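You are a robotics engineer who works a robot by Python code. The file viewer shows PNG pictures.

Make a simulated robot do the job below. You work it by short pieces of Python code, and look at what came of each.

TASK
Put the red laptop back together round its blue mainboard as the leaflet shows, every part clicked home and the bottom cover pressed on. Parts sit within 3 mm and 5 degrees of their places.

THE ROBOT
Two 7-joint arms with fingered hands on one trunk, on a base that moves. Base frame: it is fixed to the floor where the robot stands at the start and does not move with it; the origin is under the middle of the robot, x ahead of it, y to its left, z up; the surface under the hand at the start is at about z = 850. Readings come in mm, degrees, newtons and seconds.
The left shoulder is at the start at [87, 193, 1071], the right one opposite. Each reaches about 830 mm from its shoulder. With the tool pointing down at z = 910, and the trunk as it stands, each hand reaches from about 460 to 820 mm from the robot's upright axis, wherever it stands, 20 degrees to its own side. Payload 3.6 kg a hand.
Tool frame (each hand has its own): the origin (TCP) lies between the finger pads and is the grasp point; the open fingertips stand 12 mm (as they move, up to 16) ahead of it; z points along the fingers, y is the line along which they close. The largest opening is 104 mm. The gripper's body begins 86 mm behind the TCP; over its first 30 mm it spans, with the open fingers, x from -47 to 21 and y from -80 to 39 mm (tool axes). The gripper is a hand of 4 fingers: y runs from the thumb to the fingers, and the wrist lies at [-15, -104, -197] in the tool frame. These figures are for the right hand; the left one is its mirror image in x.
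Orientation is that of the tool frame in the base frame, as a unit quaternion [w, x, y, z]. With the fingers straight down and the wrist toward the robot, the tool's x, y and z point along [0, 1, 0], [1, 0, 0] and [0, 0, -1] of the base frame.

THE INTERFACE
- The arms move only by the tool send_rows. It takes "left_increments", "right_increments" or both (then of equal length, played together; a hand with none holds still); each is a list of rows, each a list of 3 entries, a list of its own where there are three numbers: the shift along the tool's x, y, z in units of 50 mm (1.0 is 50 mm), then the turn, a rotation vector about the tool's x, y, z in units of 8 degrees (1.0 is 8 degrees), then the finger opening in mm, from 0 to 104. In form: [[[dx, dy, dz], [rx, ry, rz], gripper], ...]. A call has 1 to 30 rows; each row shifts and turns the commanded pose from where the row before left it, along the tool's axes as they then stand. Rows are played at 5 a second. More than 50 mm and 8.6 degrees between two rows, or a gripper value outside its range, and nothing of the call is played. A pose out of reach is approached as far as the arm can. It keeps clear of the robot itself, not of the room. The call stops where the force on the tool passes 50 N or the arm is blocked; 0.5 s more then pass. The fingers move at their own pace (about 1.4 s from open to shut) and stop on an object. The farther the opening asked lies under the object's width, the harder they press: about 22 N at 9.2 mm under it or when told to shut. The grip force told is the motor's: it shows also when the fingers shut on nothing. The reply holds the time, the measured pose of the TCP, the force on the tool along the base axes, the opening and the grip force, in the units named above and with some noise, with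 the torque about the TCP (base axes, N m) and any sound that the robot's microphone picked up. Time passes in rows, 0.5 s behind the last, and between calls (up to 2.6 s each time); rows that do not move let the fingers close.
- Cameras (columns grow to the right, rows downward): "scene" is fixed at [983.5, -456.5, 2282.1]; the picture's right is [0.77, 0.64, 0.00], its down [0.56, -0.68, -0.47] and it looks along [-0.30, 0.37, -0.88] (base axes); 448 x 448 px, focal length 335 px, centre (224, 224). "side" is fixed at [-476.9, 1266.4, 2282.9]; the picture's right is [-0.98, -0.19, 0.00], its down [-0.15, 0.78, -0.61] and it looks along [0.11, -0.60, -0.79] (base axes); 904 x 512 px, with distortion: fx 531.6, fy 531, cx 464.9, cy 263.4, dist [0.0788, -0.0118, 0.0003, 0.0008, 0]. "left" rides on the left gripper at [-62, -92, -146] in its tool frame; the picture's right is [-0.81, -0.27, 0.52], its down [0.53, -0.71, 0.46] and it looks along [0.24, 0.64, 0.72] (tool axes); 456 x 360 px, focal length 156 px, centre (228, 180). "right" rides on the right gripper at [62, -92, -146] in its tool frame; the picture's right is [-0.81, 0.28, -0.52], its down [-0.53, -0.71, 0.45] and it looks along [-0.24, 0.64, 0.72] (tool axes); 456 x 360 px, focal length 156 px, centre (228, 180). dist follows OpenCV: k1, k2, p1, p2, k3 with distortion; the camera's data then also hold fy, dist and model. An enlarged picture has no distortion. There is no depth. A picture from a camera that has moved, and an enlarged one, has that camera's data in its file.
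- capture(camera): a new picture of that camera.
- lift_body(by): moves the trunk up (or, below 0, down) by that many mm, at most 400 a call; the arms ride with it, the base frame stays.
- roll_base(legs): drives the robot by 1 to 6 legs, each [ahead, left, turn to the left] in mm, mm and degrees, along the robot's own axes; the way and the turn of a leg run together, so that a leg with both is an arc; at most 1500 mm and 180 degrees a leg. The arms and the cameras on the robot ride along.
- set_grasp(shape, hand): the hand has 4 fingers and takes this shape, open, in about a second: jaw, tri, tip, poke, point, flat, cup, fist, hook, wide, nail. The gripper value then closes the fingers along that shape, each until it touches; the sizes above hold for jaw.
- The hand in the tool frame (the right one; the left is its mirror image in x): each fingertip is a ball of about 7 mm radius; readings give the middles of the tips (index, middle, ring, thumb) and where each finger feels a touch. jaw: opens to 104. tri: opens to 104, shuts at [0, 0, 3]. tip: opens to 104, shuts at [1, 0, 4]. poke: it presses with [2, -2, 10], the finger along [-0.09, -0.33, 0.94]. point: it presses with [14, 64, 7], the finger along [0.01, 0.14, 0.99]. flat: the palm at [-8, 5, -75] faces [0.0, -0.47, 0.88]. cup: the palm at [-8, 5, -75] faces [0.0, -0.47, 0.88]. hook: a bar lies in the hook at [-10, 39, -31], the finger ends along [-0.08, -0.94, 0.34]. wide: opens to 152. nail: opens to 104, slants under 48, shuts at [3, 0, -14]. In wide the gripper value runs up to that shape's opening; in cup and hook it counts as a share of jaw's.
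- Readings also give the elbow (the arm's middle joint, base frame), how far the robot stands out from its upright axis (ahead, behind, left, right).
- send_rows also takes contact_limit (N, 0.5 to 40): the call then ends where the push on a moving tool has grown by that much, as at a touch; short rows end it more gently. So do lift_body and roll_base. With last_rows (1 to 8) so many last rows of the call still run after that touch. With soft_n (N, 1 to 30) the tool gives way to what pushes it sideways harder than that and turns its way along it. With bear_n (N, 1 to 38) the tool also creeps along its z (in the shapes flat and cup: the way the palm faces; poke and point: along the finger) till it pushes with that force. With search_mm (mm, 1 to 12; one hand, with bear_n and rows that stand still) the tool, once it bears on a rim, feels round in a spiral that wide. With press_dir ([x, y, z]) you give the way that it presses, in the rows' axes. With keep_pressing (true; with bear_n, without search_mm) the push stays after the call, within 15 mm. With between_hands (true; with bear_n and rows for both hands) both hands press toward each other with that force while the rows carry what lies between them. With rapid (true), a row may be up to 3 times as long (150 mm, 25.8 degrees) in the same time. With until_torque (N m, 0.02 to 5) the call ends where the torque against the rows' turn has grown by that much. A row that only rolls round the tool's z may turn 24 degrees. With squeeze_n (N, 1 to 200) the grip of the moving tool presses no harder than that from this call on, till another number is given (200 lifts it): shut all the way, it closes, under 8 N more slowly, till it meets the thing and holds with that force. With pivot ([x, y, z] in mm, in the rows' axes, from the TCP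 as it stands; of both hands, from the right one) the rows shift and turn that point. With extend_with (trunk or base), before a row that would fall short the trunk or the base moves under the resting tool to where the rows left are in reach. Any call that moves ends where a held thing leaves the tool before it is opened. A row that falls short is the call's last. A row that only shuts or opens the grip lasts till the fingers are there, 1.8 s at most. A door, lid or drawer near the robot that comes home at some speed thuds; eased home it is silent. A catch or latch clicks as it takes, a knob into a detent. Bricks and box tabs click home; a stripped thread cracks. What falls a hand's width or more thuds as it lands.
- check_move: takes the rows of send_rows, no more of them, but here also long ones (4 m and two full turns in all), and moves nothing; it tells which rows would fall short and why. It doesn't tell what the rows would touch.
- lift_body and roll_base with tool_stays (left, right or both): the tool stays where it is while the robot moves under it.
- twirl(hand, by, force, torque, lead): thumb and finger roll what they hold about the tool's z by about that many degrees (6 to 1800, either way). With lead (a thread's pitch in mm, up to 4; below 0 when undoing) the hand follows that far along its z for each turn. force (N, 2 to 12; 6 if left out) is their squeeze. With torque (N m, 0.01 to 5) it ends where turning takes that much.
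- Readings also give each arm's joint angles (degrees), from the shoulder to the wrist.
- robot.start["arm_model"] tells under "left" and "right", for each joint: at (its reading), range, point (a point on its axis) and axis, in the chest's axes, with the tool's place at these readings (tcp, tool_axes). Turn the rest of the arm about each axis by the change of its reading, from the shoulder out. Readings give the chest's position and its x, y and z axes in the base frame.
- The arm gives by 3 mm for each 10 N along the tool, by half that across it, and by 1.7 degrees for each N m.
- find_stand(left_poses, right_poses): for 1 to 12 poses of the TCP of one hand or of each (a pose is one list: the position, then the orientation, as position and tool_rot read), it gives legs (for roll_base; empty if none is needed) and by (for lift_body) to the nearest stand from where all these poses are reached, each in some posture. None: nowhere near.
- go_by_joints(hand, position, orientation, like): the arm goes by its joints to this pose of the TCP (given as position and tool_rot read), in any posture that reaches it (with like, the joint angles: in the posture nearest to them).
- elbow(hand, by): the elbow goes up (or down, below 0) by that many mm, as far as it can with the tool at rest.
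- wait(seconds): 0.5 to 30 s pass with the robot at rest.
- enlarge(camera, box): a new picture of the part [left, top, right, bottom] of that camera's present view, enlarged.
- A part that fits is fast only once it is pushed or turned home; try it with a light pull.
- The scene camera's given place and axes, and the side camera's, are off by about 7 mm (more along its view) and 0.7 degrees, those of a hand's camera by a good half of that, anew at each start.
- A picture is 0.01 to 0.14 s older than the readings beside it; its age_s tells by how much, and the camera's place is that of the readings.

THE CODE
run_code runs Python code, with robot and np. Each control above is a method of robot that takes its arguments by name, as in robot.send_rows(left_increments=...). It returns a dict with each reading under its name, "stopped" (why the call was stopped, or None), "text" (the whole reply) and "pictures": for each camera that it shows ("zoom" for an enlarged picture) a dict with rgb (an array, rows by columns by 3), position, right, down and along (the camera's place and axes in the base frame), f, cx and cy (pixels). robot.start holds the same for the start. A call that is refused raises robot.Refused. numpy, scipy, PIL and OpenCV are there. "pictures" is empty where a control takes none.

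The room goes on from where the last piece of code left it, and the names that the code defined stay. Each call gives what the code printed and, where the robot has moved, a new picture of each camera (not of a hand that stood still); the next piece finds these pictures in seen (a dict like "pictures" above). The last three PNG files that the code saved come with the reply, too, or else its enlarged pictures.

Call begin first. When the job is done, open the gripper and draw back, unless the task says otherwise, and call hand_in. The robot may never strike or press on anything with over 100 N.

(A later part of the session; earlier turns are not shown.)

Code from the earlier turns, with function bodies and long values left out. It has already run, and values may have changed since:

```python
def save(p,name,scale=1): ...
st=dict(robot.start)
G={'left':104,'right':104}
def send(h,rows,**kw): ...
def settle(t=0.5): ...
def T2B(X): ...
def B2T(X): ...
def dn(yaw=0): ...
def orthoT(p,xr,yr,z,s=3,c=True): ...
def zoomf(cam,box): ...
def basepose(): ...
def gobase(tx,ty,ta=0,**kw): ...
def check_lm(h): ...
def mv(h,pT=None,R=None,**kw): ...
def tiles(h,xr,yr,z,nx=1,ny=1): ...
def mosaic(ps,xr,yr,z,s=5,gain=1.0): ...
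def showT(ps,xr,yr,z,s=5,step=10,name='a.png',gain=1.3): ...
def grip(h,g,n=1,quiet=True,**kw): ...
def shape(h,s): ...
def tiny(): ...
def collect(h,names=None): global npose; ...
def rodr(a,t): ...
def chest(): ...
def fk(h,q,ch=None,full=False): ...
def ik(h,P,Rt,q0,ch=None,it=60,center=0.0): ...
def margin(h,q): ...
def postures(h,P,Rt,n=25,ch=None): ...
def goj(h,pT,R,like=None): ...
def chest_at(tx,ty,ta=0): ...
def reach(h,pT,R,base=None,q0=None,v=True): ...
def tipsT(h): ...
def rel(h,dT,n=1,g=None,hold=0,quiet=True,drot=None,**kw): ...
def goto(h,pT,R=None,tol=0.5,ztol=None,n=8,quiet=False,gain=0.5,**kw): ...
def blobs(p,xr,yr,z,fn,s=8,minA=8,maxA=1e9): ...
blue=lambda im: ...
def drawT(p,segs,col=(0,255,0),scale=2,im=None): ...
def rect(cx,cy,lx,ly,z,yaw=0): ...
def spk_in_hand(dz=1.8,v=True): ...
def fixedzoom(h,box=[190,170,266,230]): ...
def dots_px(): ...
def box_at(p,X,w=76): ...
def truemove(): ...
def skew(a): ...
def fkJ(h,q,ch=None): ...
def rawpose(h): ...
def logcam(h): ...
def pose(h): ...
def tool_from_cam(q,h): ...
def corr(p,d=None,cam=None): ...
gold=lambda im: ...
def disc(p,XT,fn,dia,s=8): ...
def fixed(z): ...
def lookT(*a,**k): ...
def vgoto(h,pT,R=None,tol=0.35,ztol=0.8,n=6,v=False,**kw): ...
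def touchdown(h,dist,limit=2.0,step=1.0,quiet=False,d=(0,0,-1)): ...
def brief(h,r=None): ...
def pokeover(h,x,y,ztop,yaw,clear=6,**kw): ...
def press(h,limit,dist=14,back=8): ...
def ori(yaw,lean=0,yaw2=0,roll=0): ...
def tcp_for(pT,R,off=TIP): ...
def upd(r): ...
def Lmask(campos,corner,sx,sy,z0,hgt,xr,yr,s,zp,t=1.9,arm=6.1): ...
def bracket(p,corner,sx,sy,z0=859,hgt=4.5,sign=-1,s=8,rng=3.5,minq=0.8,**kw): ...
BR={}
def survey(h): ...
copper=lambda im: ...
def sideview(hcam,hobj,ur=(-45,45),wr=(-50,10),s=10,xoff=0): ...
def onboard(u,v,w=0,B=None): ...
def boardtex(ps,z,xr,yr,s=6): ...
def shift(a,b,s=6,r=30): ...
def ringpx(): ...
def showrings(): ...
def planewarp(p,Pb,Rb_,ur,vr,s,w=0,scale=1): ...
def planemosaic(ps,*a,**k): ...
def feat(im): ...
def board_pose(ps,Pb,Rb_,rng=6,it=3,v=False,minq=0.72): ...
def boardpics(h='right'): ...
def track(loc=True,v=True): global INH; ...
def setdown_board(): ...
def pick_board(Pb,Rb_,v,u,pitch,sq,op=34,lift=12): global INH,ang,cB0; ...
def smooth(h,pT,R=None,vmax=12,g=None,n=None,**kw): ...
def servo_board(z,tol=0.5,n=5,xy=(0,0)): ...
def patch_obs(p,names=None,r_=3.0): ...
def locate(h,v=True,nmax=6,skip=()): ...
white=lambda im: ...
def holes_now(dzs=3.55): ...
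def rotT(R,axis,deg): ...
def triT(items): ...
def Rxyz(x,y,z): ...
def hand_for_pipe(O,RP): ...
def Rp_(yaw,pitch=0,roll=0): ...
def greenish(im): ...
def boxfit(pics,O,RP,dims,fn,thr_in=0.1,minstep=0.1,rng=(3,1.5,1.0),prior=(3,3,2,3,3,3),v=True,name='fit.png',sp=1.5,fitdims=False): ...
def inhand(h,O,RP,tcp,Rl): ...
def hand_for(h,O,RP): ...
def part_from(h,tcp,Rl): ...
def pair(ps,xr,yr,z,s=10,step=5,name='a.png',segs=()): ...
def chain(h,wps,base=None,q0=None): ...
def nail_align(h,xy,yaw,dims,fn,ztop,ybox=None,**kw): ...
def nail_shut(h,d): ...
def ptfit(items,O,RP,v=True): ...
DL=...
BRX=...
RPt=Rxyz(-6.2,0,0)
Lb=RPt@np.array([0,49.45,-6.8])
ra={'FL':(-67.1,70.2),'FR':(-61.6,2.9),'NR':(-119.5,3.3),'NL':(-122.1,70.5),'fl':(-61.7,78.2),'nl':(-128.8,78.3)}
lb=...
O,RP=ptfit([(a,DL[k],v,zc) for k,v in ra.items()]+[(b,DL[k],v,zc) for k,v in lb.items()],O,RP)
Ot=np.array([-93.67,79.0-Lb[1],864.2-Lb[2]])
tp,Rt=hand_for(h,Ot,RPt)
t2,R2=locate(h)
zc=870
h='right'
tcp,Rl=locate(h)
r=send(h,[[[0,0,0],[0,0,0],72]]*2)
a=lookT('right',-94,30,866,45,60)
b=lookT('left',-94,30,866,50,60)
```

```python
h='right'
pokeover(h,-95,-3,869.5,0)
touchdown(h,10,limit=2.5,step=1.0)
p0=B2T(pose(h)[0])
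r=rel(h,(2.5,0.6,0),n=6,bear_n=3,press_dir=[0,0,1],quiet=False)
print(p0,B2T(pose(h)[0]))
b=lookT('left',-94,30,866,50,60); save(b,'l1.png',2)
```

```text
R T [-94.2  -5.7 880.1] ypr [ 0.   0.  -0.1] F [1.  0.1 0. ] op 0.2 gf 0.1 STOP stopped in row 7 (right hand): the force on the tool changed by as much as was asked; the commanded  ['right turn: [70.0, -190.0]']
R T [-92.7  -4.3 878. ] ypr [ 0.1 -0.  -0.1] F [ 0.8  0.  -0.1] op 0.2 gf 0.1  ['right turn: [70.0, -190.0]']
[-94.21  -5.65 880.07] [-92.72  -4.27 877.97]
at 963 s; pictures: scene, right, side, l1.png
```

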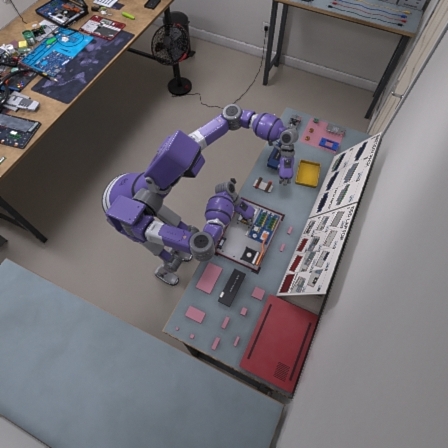

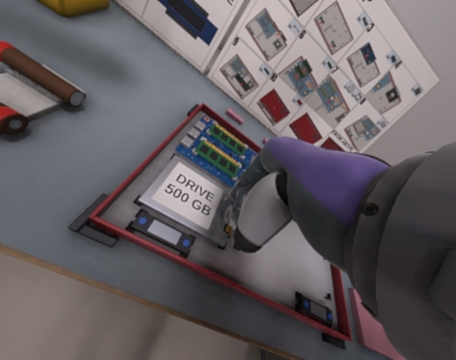

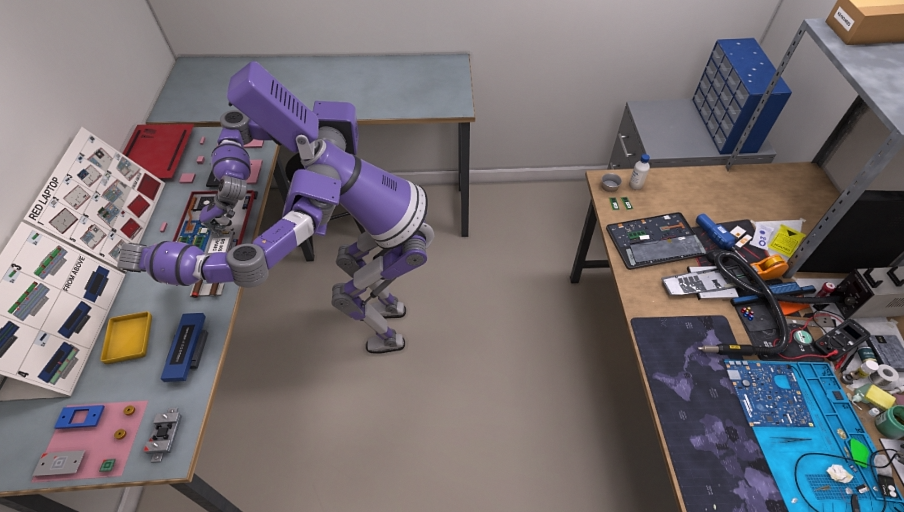

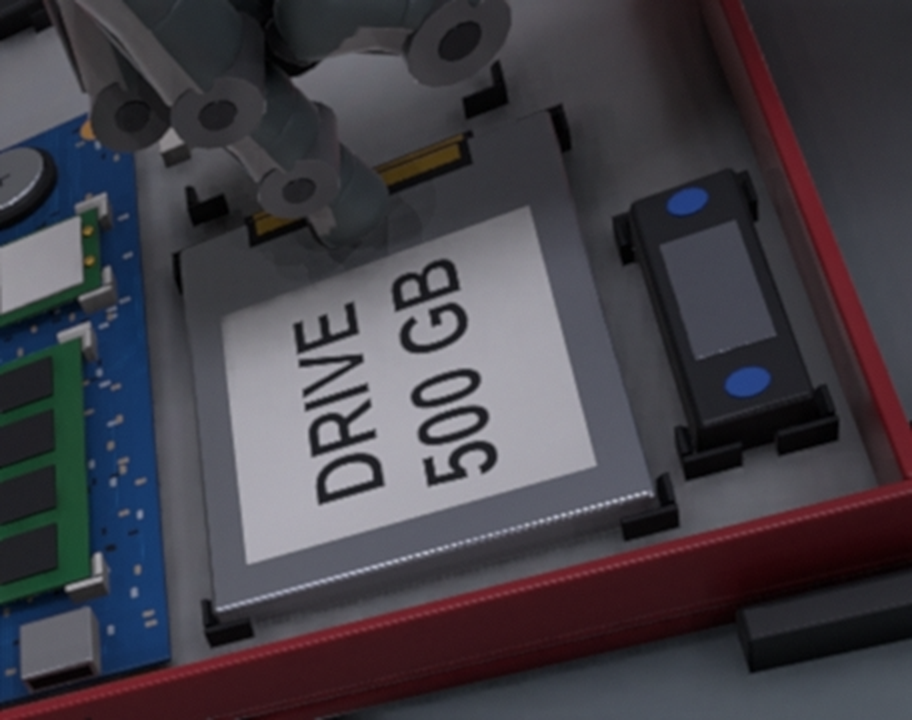

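```python
h='right'
rel(h,(0,0,8),n=2)
pokeover(h,-94,28,866.5,0)
press(h,16,14)
b=lookT('left',-94,30,866,50,60); save(b,'l1.png',2)
```

```text
R T [-92.   24.9 876.1] ypr [-0.1 -0.6  0.4] F [ 4.8 -0.2 14.1] op 0.2 gf 0.0  ['right turn: [50.0, -170.0]', 'heard: snap']
at 971 s; pictures: scene, right, side, l1.png
```

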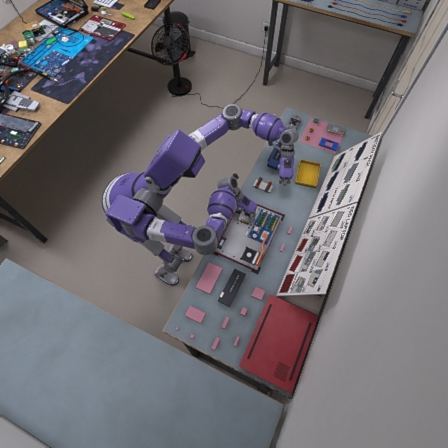

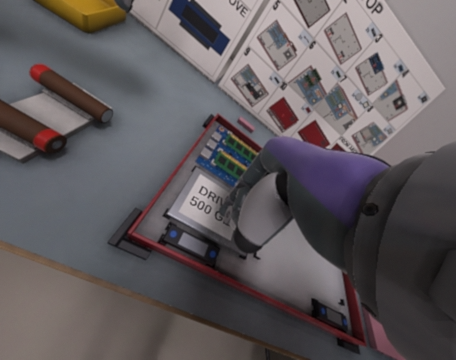

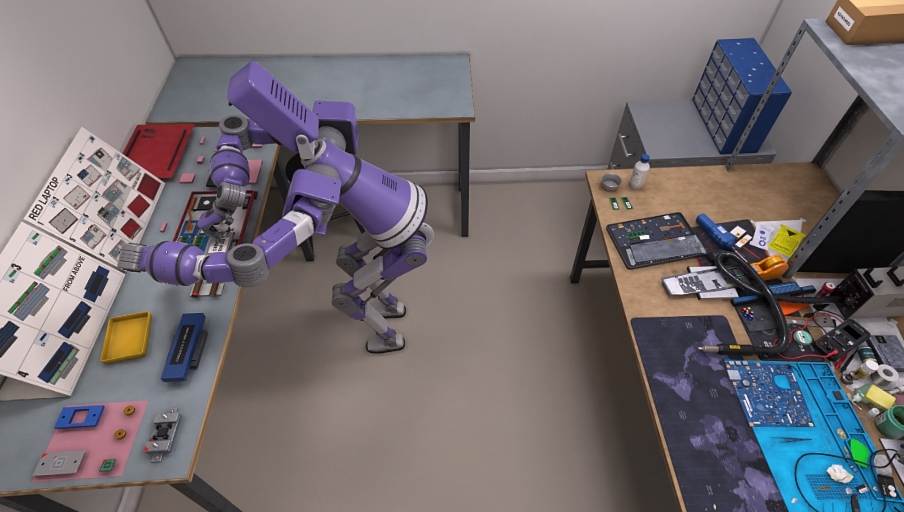

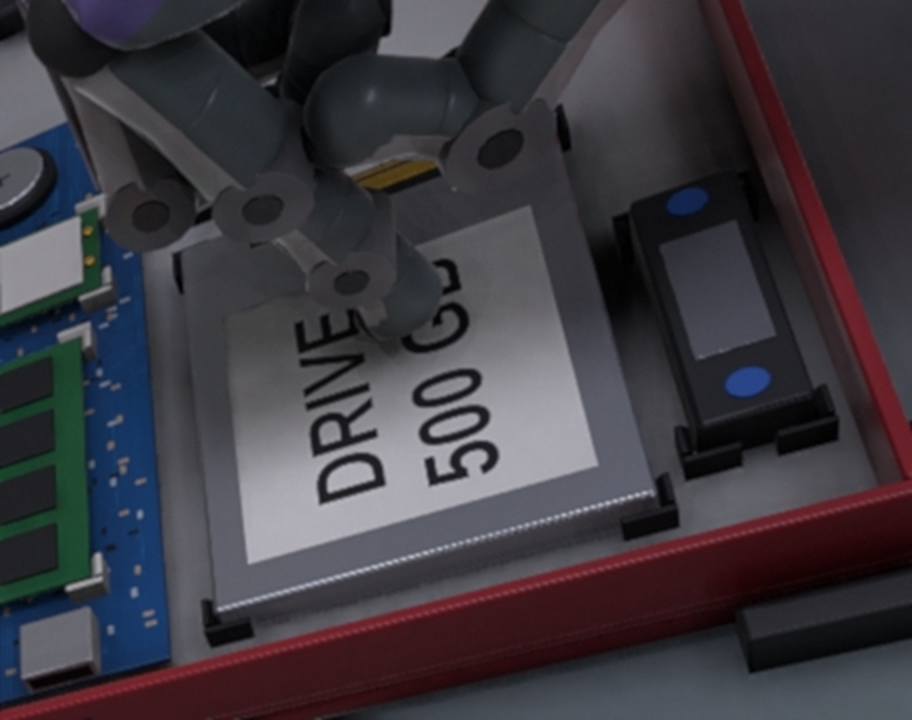

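```python
h='right'
rel(h,(0,0,60),n=3)
mv(h,(20,-400,975),dn(10),step=30)
locate(h)
a0=lookT(h,-8,-338,868,45,95); save(a0,'r.png',2)
mv(h,(20,-430,940),dn(50),step=30)
locate(h)
a=lookT(h,-8,-338,868,45,95)
pair([a0,a],(-55,40),(-435,-240),868,s=4.5,step=10)
for base in ((-450,-200,0),(-450,-200,12),(-470,-150,10),(-440,-250,15)):
    print(base)
    chain('right',[((-8,-338,950),90),((-8,-338,950),135),((-8,-338,950),180),((-8,-338,869),180)],base=base)
```

```text
R T [  19.7 -400.   975. ] ypr [9.7 0.1 0.1] F [ 0.4  0.1 -0.4] op 0.2 gf 0.0  ['right turn: [150.0, -110.0]']
 loc 0 bafr HUB rms 0.65 TCP [  19.53 -398.7   974.94] ypr [9.72 0.25 0.11] est [  19.7 -400.   975. ]
R T [  19.4 -430.   941.3] ypr [50.3 -0.3 -0.2] F [-0.3 -0.8 -0.9] op 0.2 gf 0.0  ['right turn: [200.0, -70.0]']
 loc 0 bafr banr S4 HUB S3 bafl rms 0.86 TCP [  19.45 -429.02  941.11] ypr [50.35 -0.33 -0.35] est [  19.4 -430.   941.3]
(-450, -200, 0)
90 r [  -8. -338.  950.] [115.  58. -64. 112. 114. -79. -35.] err 0.0 marg 32 elbow [-179. -643. 1053.]
135 r [  -8. -338.  950.] [127.  46. -79.  95. 130. -97. -79.] err 0.0 marg 18 elbow [-129. -596. 1086.]
180 r [  -8. -338.  950.] [ 141.   33. -101.   87.  135. -110. -121.] err 0.0 marg 5 elbow [ -99. -537. 1146.]
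180 r [  -8. -338.  869.] [ 132.   34. -102.   89.  127. -104. -123.] err 0.0 marg 11 elbow [ -92. -540. 1101.]
(-450, -200, 12)
90 r [  -8. -338.  950.] [112.  79. -61. 120. 118. -76. -36.] err 0.0 marg 24 elbow [-181. -647. 1066.]
135 r [  -8. -338.  950.] [124.  65. -75. 105. 130. -97. -76.] err 0.0 marg 18 elbow [-118. -603. 1077.]
180 r [  -8. -338.  950.] [ 142.   52. -100.   99.  134. -110. -115.] err 0.0 marg 5 elbow [ -80. -552. 1130.]
180 r [  -8. -338.  869.] [ 132.   53. -101.  101.  126. -103. -118.] err 0.0 marg 12 elbow [ -75. -555. 1092.]
(-470, -150, 10)
90 r [  -8. -338.  950.] [112.  79. -61. 111. 121. -80. -46.] err 0.0 marg 33 elbow [-217. -607. 1066.]
135 r [  -8. -338.  950.] [ 129.   66.  -82.   96.  131. -102.  -86.] err 0.0 marg 13 elbow [-154. -566. 1087.]
180 r [  -8. -338.  950.] [ 145.   53. -106.   93.  132. -114. -125.] err 0.0 marg 1 elbow [-117. -518. 1138.]
180 r [  -8. -338.  869.] [ 134.   54. -105.   94.  124. -107. -128.] err 0.0 marg 8 elbow [-112. -521. 1099.]
(-440, -250, 15)
90 r [  -8. -338.  950.] [113.  77. -61. 126. 114. -72. -26.] err 0.0 marg 18 elbow [-140. -678. 1066.]
135 r [  -8. -338.  950.] [120.  64. -70. 110. 129. -93. -68.] err 0.0 marg 22 elbow [ -82. -630. 1068.]
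180 r [  -8. -338.  950.] [ 139.   51.  -95.  102.  135. -107. -107.] err 0.0 marg 8 elbow [ -45. -574. 1123.]
180 r [  -8. -338.  869.] [ 129.   52.  -97.  104.  126. -100. -111.] err 0.0 marg 15 elbow [ -42. -577. 1085.]
at 977 s; pictures: scene, right, side, r.png, a.png
```

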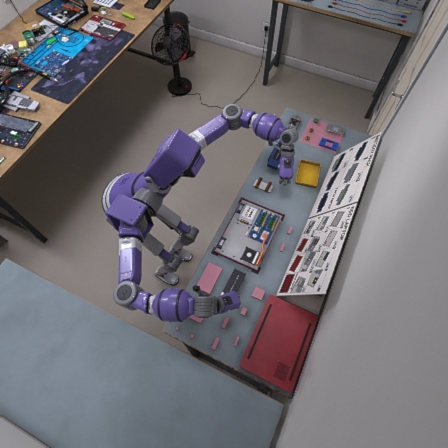

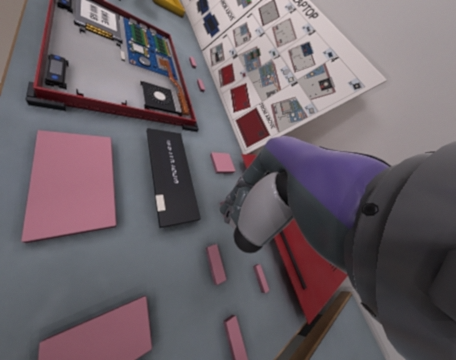

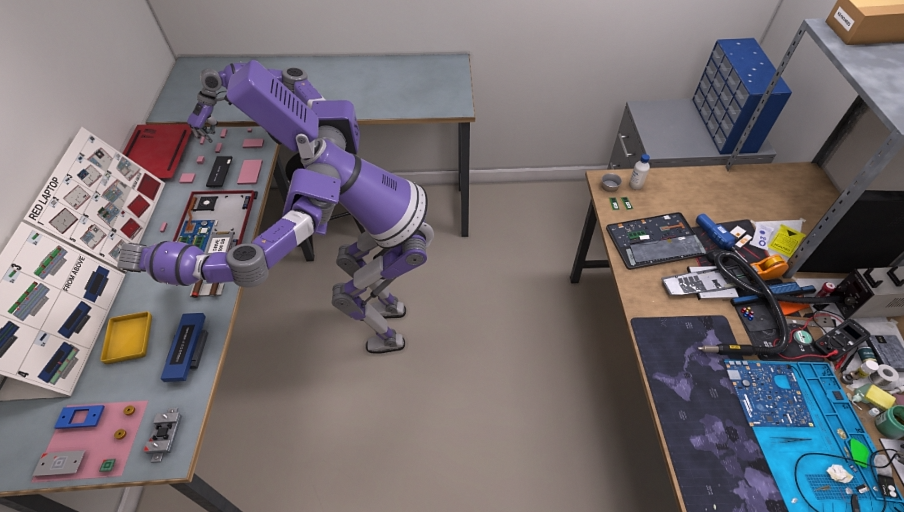

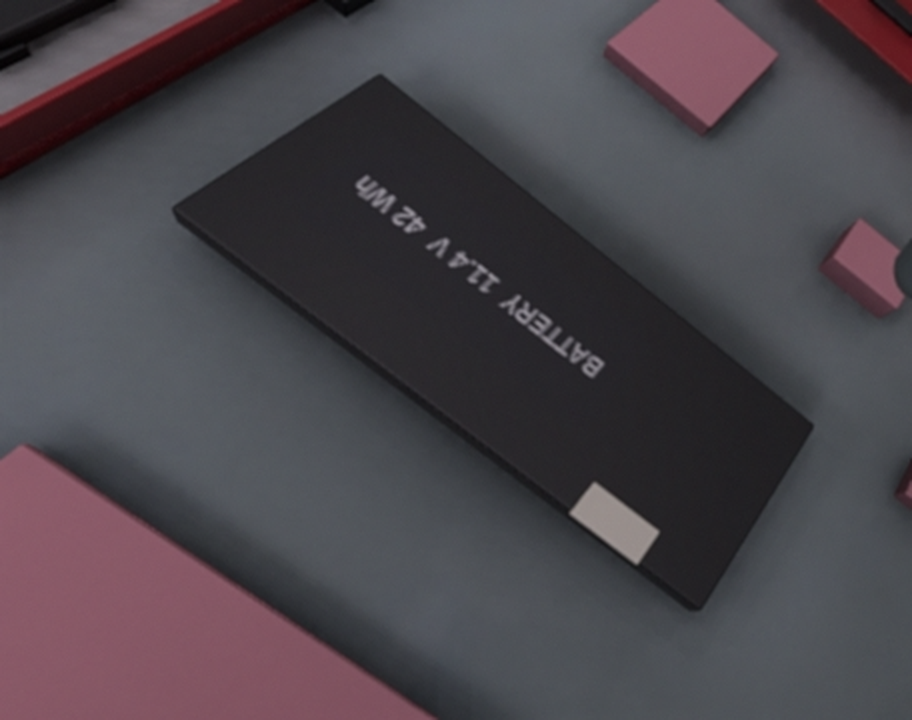

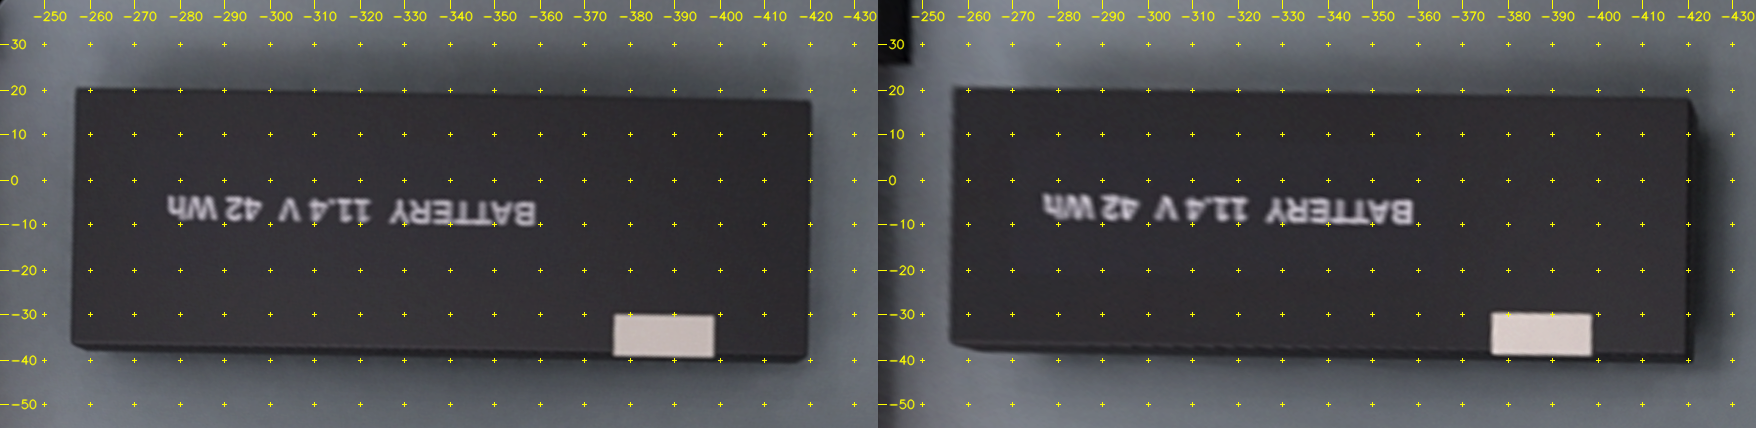

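```python
h='right'
mv(h,(-90,-380,960),dn(60),step=30)
mv('left',(-40,150,975),dn(-50),step=30)
gobase(-445,-245,14)
shape(h,'tri'); G[h]=74; grip(h,74,2)
mv(h,(-9,-338,925),dn(100),step=25,rstep=6)
mv(h,(-9,-338,915),dn(140),step=25,rstep=6)
mv(h,(-10,-338,895),dn(179),step=25,rstep=5)
print(st['right_joint angles']); print(tipsT(h))
mv('left',(-60,-60,960),dn(-40),step=30)
locate('left')
b=lookT('left',-9,-338,875,60,90); save(b,'l.png',2)
```

```text
R T [ -89.3 -380.4  960.2] ypr [59.9  0.5 -0.1] F [ 0.1 -0.5 -0.6] op 0.2 gf 0.1  ['right turn: [190.0, -150.0]']
L T [-40.2 150.3 974.9] ypr [-49.8  -0.3   0.3] F [ 0.5 -0.   0.1] op 0.0 gf 0.0  ['left turn: [110.0, -170.0]']
base (array([-449.87, -242.34]), 14.149999999999999) None [] [572.0, 285.0, 549.0, 556.0]
R T [  -9.4 -337.7  924. ] ypr [100.2   0.   -0.1] F [ 1.5  1.2 -0.6] op 74.3 gf 0.0  ['right turn: [60.0, -160.0]']
R T [  -7.9 -337.9  916. ] ypr [139.9   0.   -0.1] F [-0.4 -0.8  0.1] op 74.3 gf 0.0  ['right turn: [100.0, -120.0]']
R T [ -10.8 -339.3  895.2] ypr [179.   -0.2  -0.2] F [0.5 0.6 0.2] op 74.3 gf 0.2  ['right turn: [130.0, -80.0]']
[119.1, 50.9, -79.6, 102.8, 124.5, -109.4, -104.7]
[[ -54.04 -346.1   892.28]
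 [ -54.93 -328.87  891.53]
 [  -3.27 -314.97  950.2 ]
 [  34.58 -340.48  891.99]]
L T [-59.8 -58.2 959.6] ypr [-39.8  -0.1  -0.2] F [ 0.   0.9 -0.2] op 0.0 gf 0.0  ['left turn: [100.0, -80.0]']
 loc 7 banl bafl S2 rms 0.51 TCP [-60.69 -58.46 960.08] ypr [-39.71  -0.04  -0.33] est [-59.8 -58.2 959.6]
at 992 s; pictures: scene, right, left, side, l.png
```

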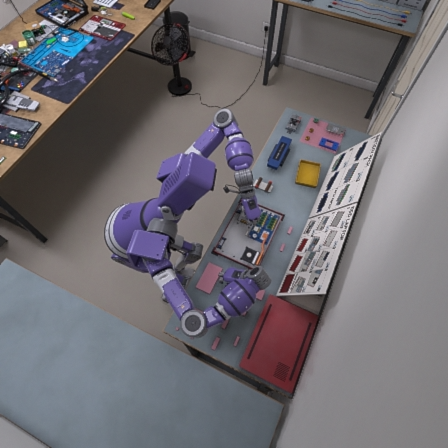

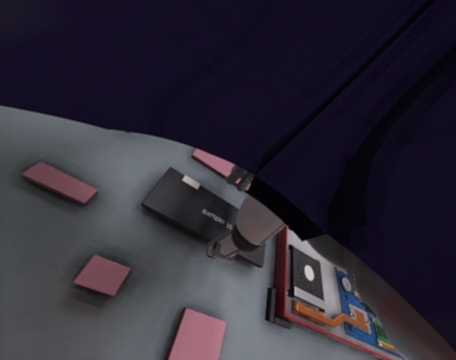

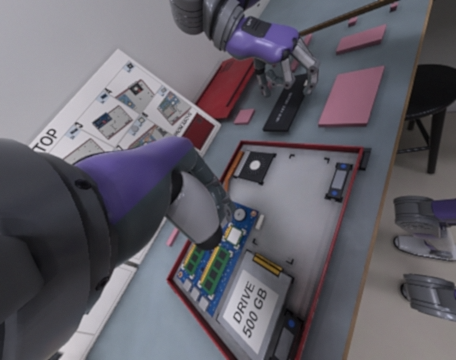

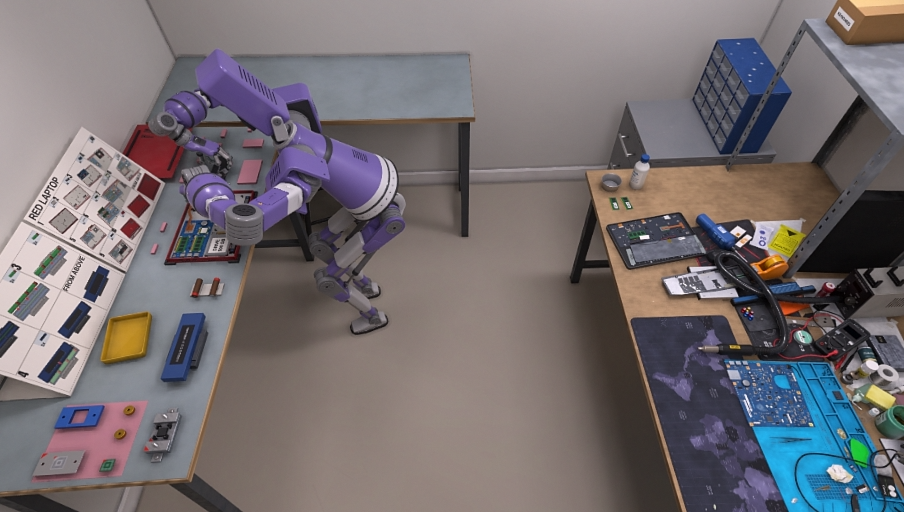

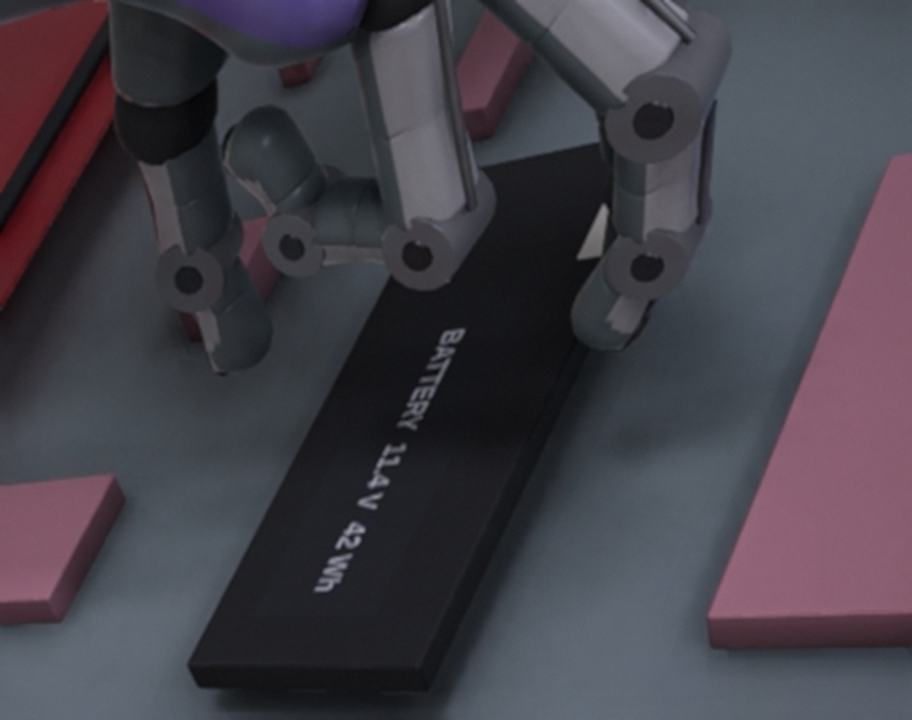

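```python
h='right'
goto(h,(-10,-338.1,882),dn(179),n=3)
tcp,Rl=locate(h)
a=lookT(h,-8,-375,868,45,55)
showT([a],(-55,40),(-435,-320),868,s=7,step=10,name='a.png')
goto(h,(-10,-338.1,869.6),dn(179),n=4,contact_limit=3)
r=send(h,[[[0,0,0],[0,0,0],0]]*2,squeeze_n=18); G[h]=0; brief(h,r); print(st.get('right_touch'), tipsT(h))
b=lookT('left',-9,-338,868,60,90); save(b,'l0.png',2)
rel(h,(0,0,15),n=5,quiet=False); settle(1.0); print(st.get('right_touch'), st['text'].split('right_mean force')[1][:30])
b=lookT('left',-9,-338,883,60,90); save(b,'l1.png',2)
```

```text
it 2 R T [  -9.5 -339.   881.5] ypr [178.8  -0.1  -0.2] F [-0.4  0.1  0.1] op 74.3 gf 0.0  ['right turn: [130.0, -80.0]']
 loc 0 HUB rms 0.18 TCP [ -10.14 -339.22  881.74] ypr [178.85  -0.13  -0.27] est [  -9.5 -339.   881.5]
it 3 R T [ -10.3 -338.9  870.1] ypr [178.9  -0.1  -0.1] F [-0.3 -0.  -0.1] op 74.3 gf 0.1  ['right turn: [130.0, -80.0]']
R T [ -10.  -339.   869.9] ypr [178.8  -0.1  -0.1] F [ 0.4  0.2 -0.4] op 50.4 gf 17.9  ['right turn: [130.0, -80.0]']
[[9.0, 27.5, 3.9], [-8.4, 26.8, 4.1], None, [0.2, -30.7, 3.0]] [[ -42.07 -348.34  865.67]
 [ -41.19 -330.16  864.99]
 [  -3.   -314.72  928.67]
 [  26.02 -339.96  866.62]]
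R T [  -9.6 -336.7  883.7] ypr [178.9  -0.1  -0.1] F [ 0.1  0.2 -1.1] op 49.5 gf 17.9  ['right turn: [130.0, -80.0]']
[[8.7, 27.0, 4.1], [-8.5, 27.4, 3.9], None, [0.0, -30.8, 3.0]] : [0.13, 0.04, -1.98]
right_mo
at 1001 s; pictures: scene, right, side, a.png, l0.png, l1.png
```

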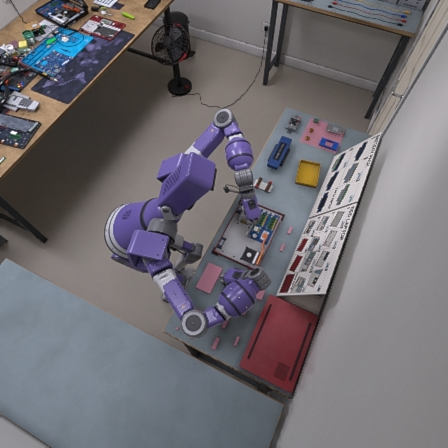

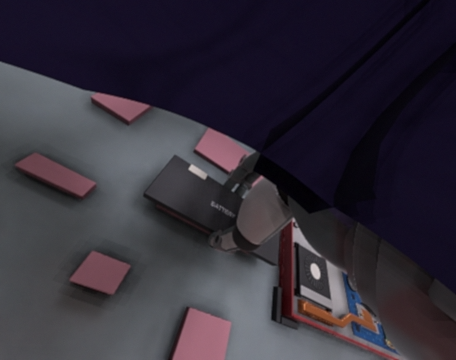

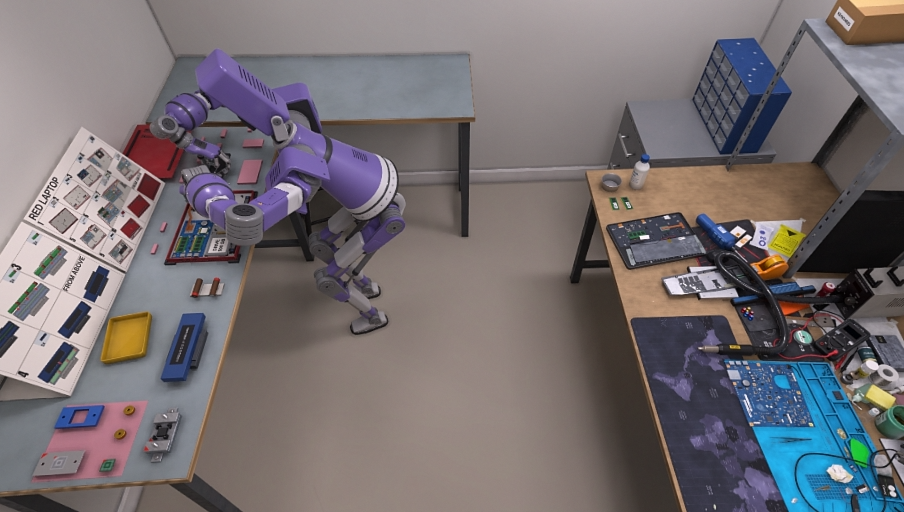

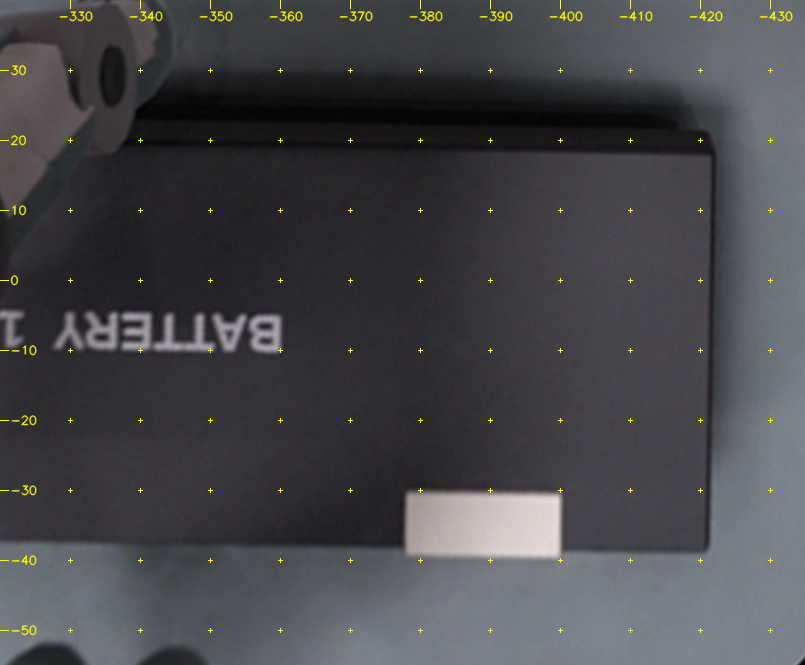

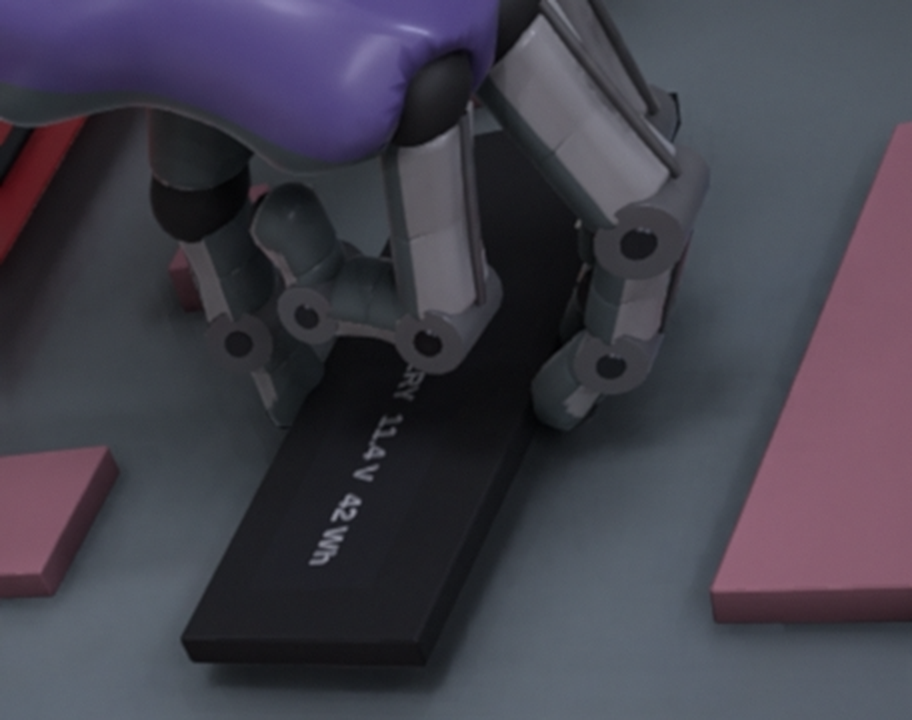

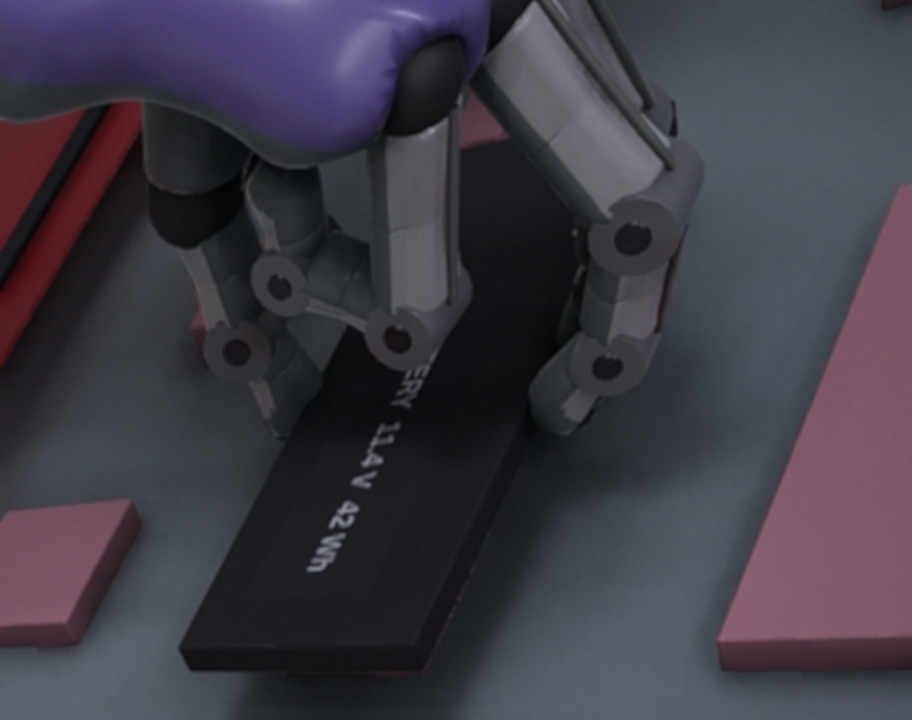

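```python
h='right'
rel(h,(0,0,14),n=4)
for yw in (135,90,45):
    smooth(h,(-9,-338,898),dn(yw),n=14); print(st.get('right_touch'))
mv('left',(-10,100,965),dn(-50),step=30)
gobase(-545,-130,0,tool_stays='right')
print(B2T(pose('right')[0]),B2T(pose('left')[0]),st.get('right_touch'))
smooth(h,(-50,-250,900),dn(20),vmax=12)
smooth(h,(-91,-119,900),dn(0),vmax=12); print(st.get('right_touch'))
smooth(h,(-91,-119,883),dn(0),vmax=4)
mv('left',(-10,100,945),dn(-65),step=25)
for k in ('bafl','bafr','banl','banr'): BRX[k]=BR.pop(k)
tcp,Rl=locate('right'); locate('left')
a=lookT('right',-92,-80,878,40,55); b=lookT('left',-92,-115,878,45,95)
save(a,'r.png',2); save(b,'l.png',2)
```

```text
R T [  -8.5 -337.8  898.2] ypr [135.3   0.3   0.2] F [ 0.4  0.6 -1.4] op 49.5 gf 18.0  ['right turn: [90.0, -130.0]']
[[9.2, 26.9, 5.1], [-9.5, 27.1, 3.8], None, [0.9, -30.8, 2.8]]
R T [  -8.4 -339.2  898.9] ypr [89.7 -0.   0. ] F [-0.5  0.2 -2.1] op 49.5 gf 18.4  ['right turn: [40.0, -170.0]']
[[9.6, 26.8, 4.0], [-9.9, 26.6, 4.3], None, [-0.8, -31.0, 3.0]]
R T [  -9.1 -337.4  896.2] ypr [45.3 -0.3  0.2] F [-0.7  0.2 -1.8] op 48.7 gf 18.3  ['right turn: [0.0, -220.0]']
[[9.7, 26.3, 4.5], [-9.0, 27.2, 3.6], None, [-0.6, -31.1, 2.9]]
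L T [ -7.9  99.6 964.8] ypr [-49.9  -0.2   0.2] F [0.3 0.  0.1] op 0.0 gf 0.0  ['left turn: [100.0, -160.0]']
base (array([-544.95, -132.64]), 0.049999999999998934) None [] [590.0, 284.0, 537.0, 535.0]
[  -8.75 -336.77  896.43] [-33.51  96.28 965.05] [[9.1, 26.7, 3.7], [-7.6, 26.7, 3.9], None, [0.4, -31.3, 2.2]]
R T [ -50.8 -249.4  900.1] ypr [20.1  0.3  0.2] F [-0.1  0.2 -2.3] op 49.1 gf 18.0  ['right turn: [120.0, -210.0]']
R T [ -89.2 -119.   899.8] ypr [ 0.1 -0.3 -0.1] F [-0.2  0.1 -1.1] op 49.2 gf 17.5  ['right turn: [120.0, -250.0]']
[[10.0, 27.1, 4.0], [-8.5, 27.5, 2.7], None, [-0.5, -30.5, 3.2]]
R T [ -91.2 -117.9  882.7] ypr [-0.3 -0.3 -0.1] F [-0.2 -0.7 -1.4] op 49.2 gf 18.0  ['right turn: [80.0, -250.0]']
L T [-10.9  99.6 944.5] ypr [-65.1   0.    0.2] F [ 0.1 -0.2  0.2] op 0.0 gf 0.0  ['left turn: [90.0, -160.0]']
 loc 9 S3 S4 S2 rms 0.35 TCP [ -91.56 -118.8   883.38] ypr [-0.24 -0.15 -0.16] est [ -91.1 -118.1  882.7]
 loc 12 S1 S2 HUB rms 1.06 TCP [-11.12 100.09 943.78] ypr [-65.02   0.09   0.27] est [-10.9  99.6 944.5]
at 1028 s; pictures: scene, right, left, side, r.png, l.png
```

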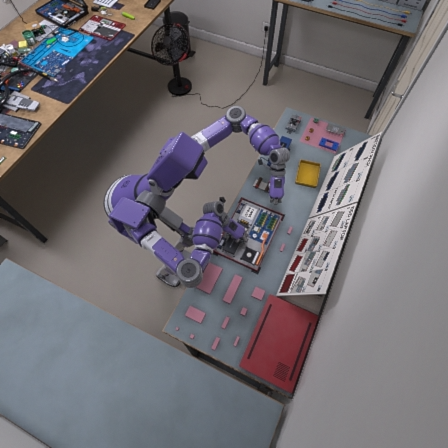

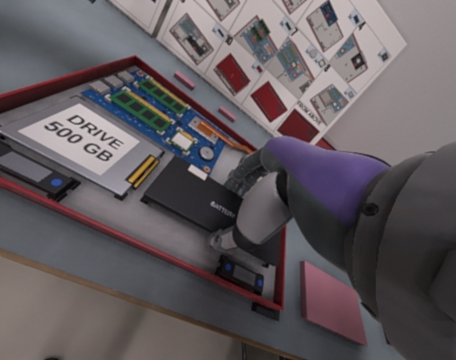

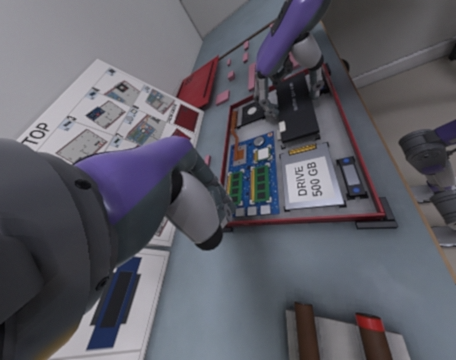

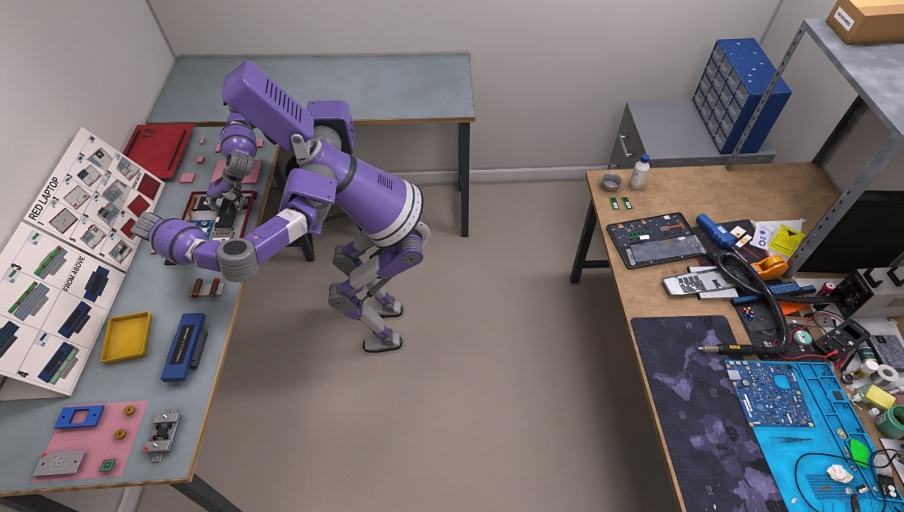

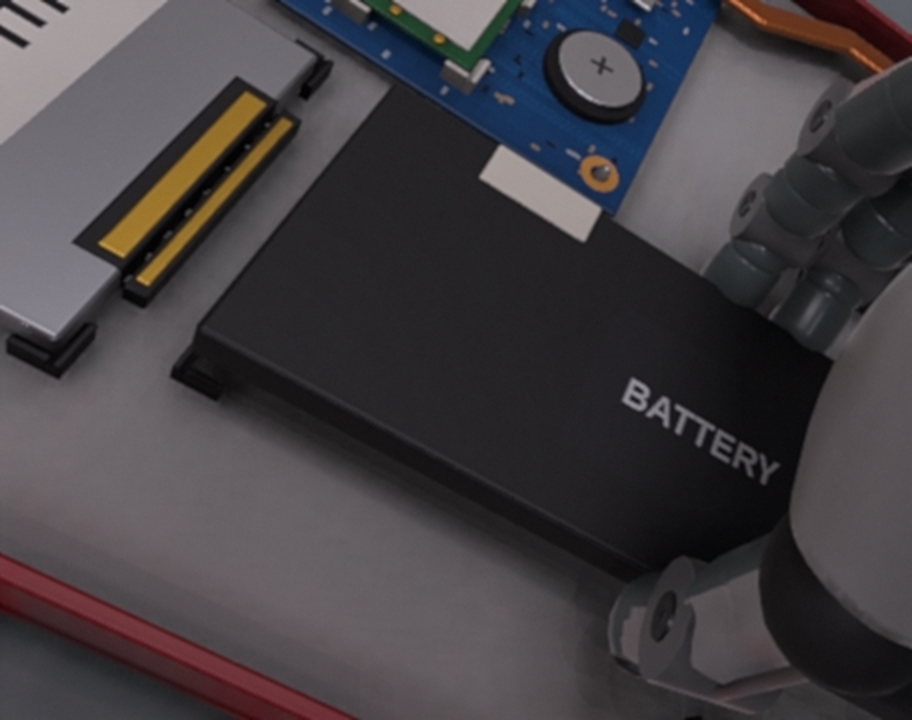

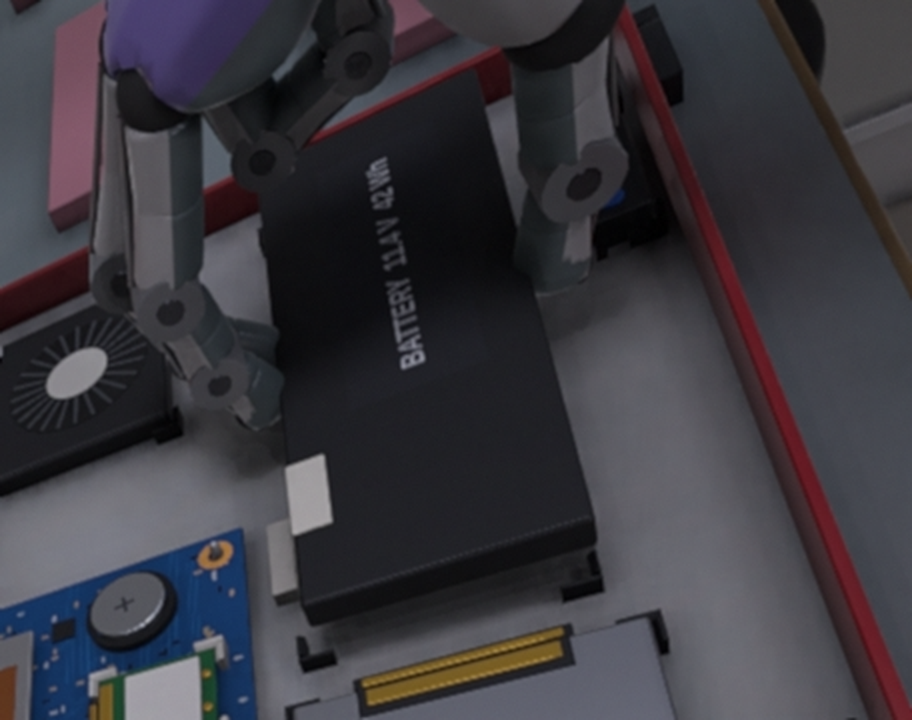

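```python
import types
def patch(co):
    cs=tuple(patch(c) if isinstance(c,types.CodeType) else (1e-6 if (isinstance(c,float) and c==0.01) else c) for c in co.co_consts)
    return co.replace(co_consts=cs)
boxfit.__code__=patch(boxfit.__code__)
def dark(im): return (75-im.astype(float).mean(-1))/60
BD=(56.9,163.5,7.0)
O,RP=boxfit([a,b],tcp+[-1.5,0,-2],np.eye(3),BD,dark,thr_in=0.35,minstep=0.2,rng=(3,2,1),sp=2.0)
for sx,sy in ((1,1),(-1,1),(-1,-1),(1,-1)): print(O+RP@np.array([sx*28.45,sy*81.75,-7]))
pair([a,b],(-130,-50),(-60,-20),863.5,s=10,step=5,segs=[(-120.87,-201.7,-62.35,-36.43)])
```

```text
box [ -94.57 -117.72  882.87] roll,pitch,yaw [-0.42  0.24 -0.07] n [60, 94] med res 0.05 ddims [0. 0.]
[-66.05 -36.06 875.15]
[-122.95  -35.98  875.38]
[-123.15 -199.48  876.59]
[ -66.25 -199.55  876.36]
at 1028 s; pictures: fit.png, a.png
```

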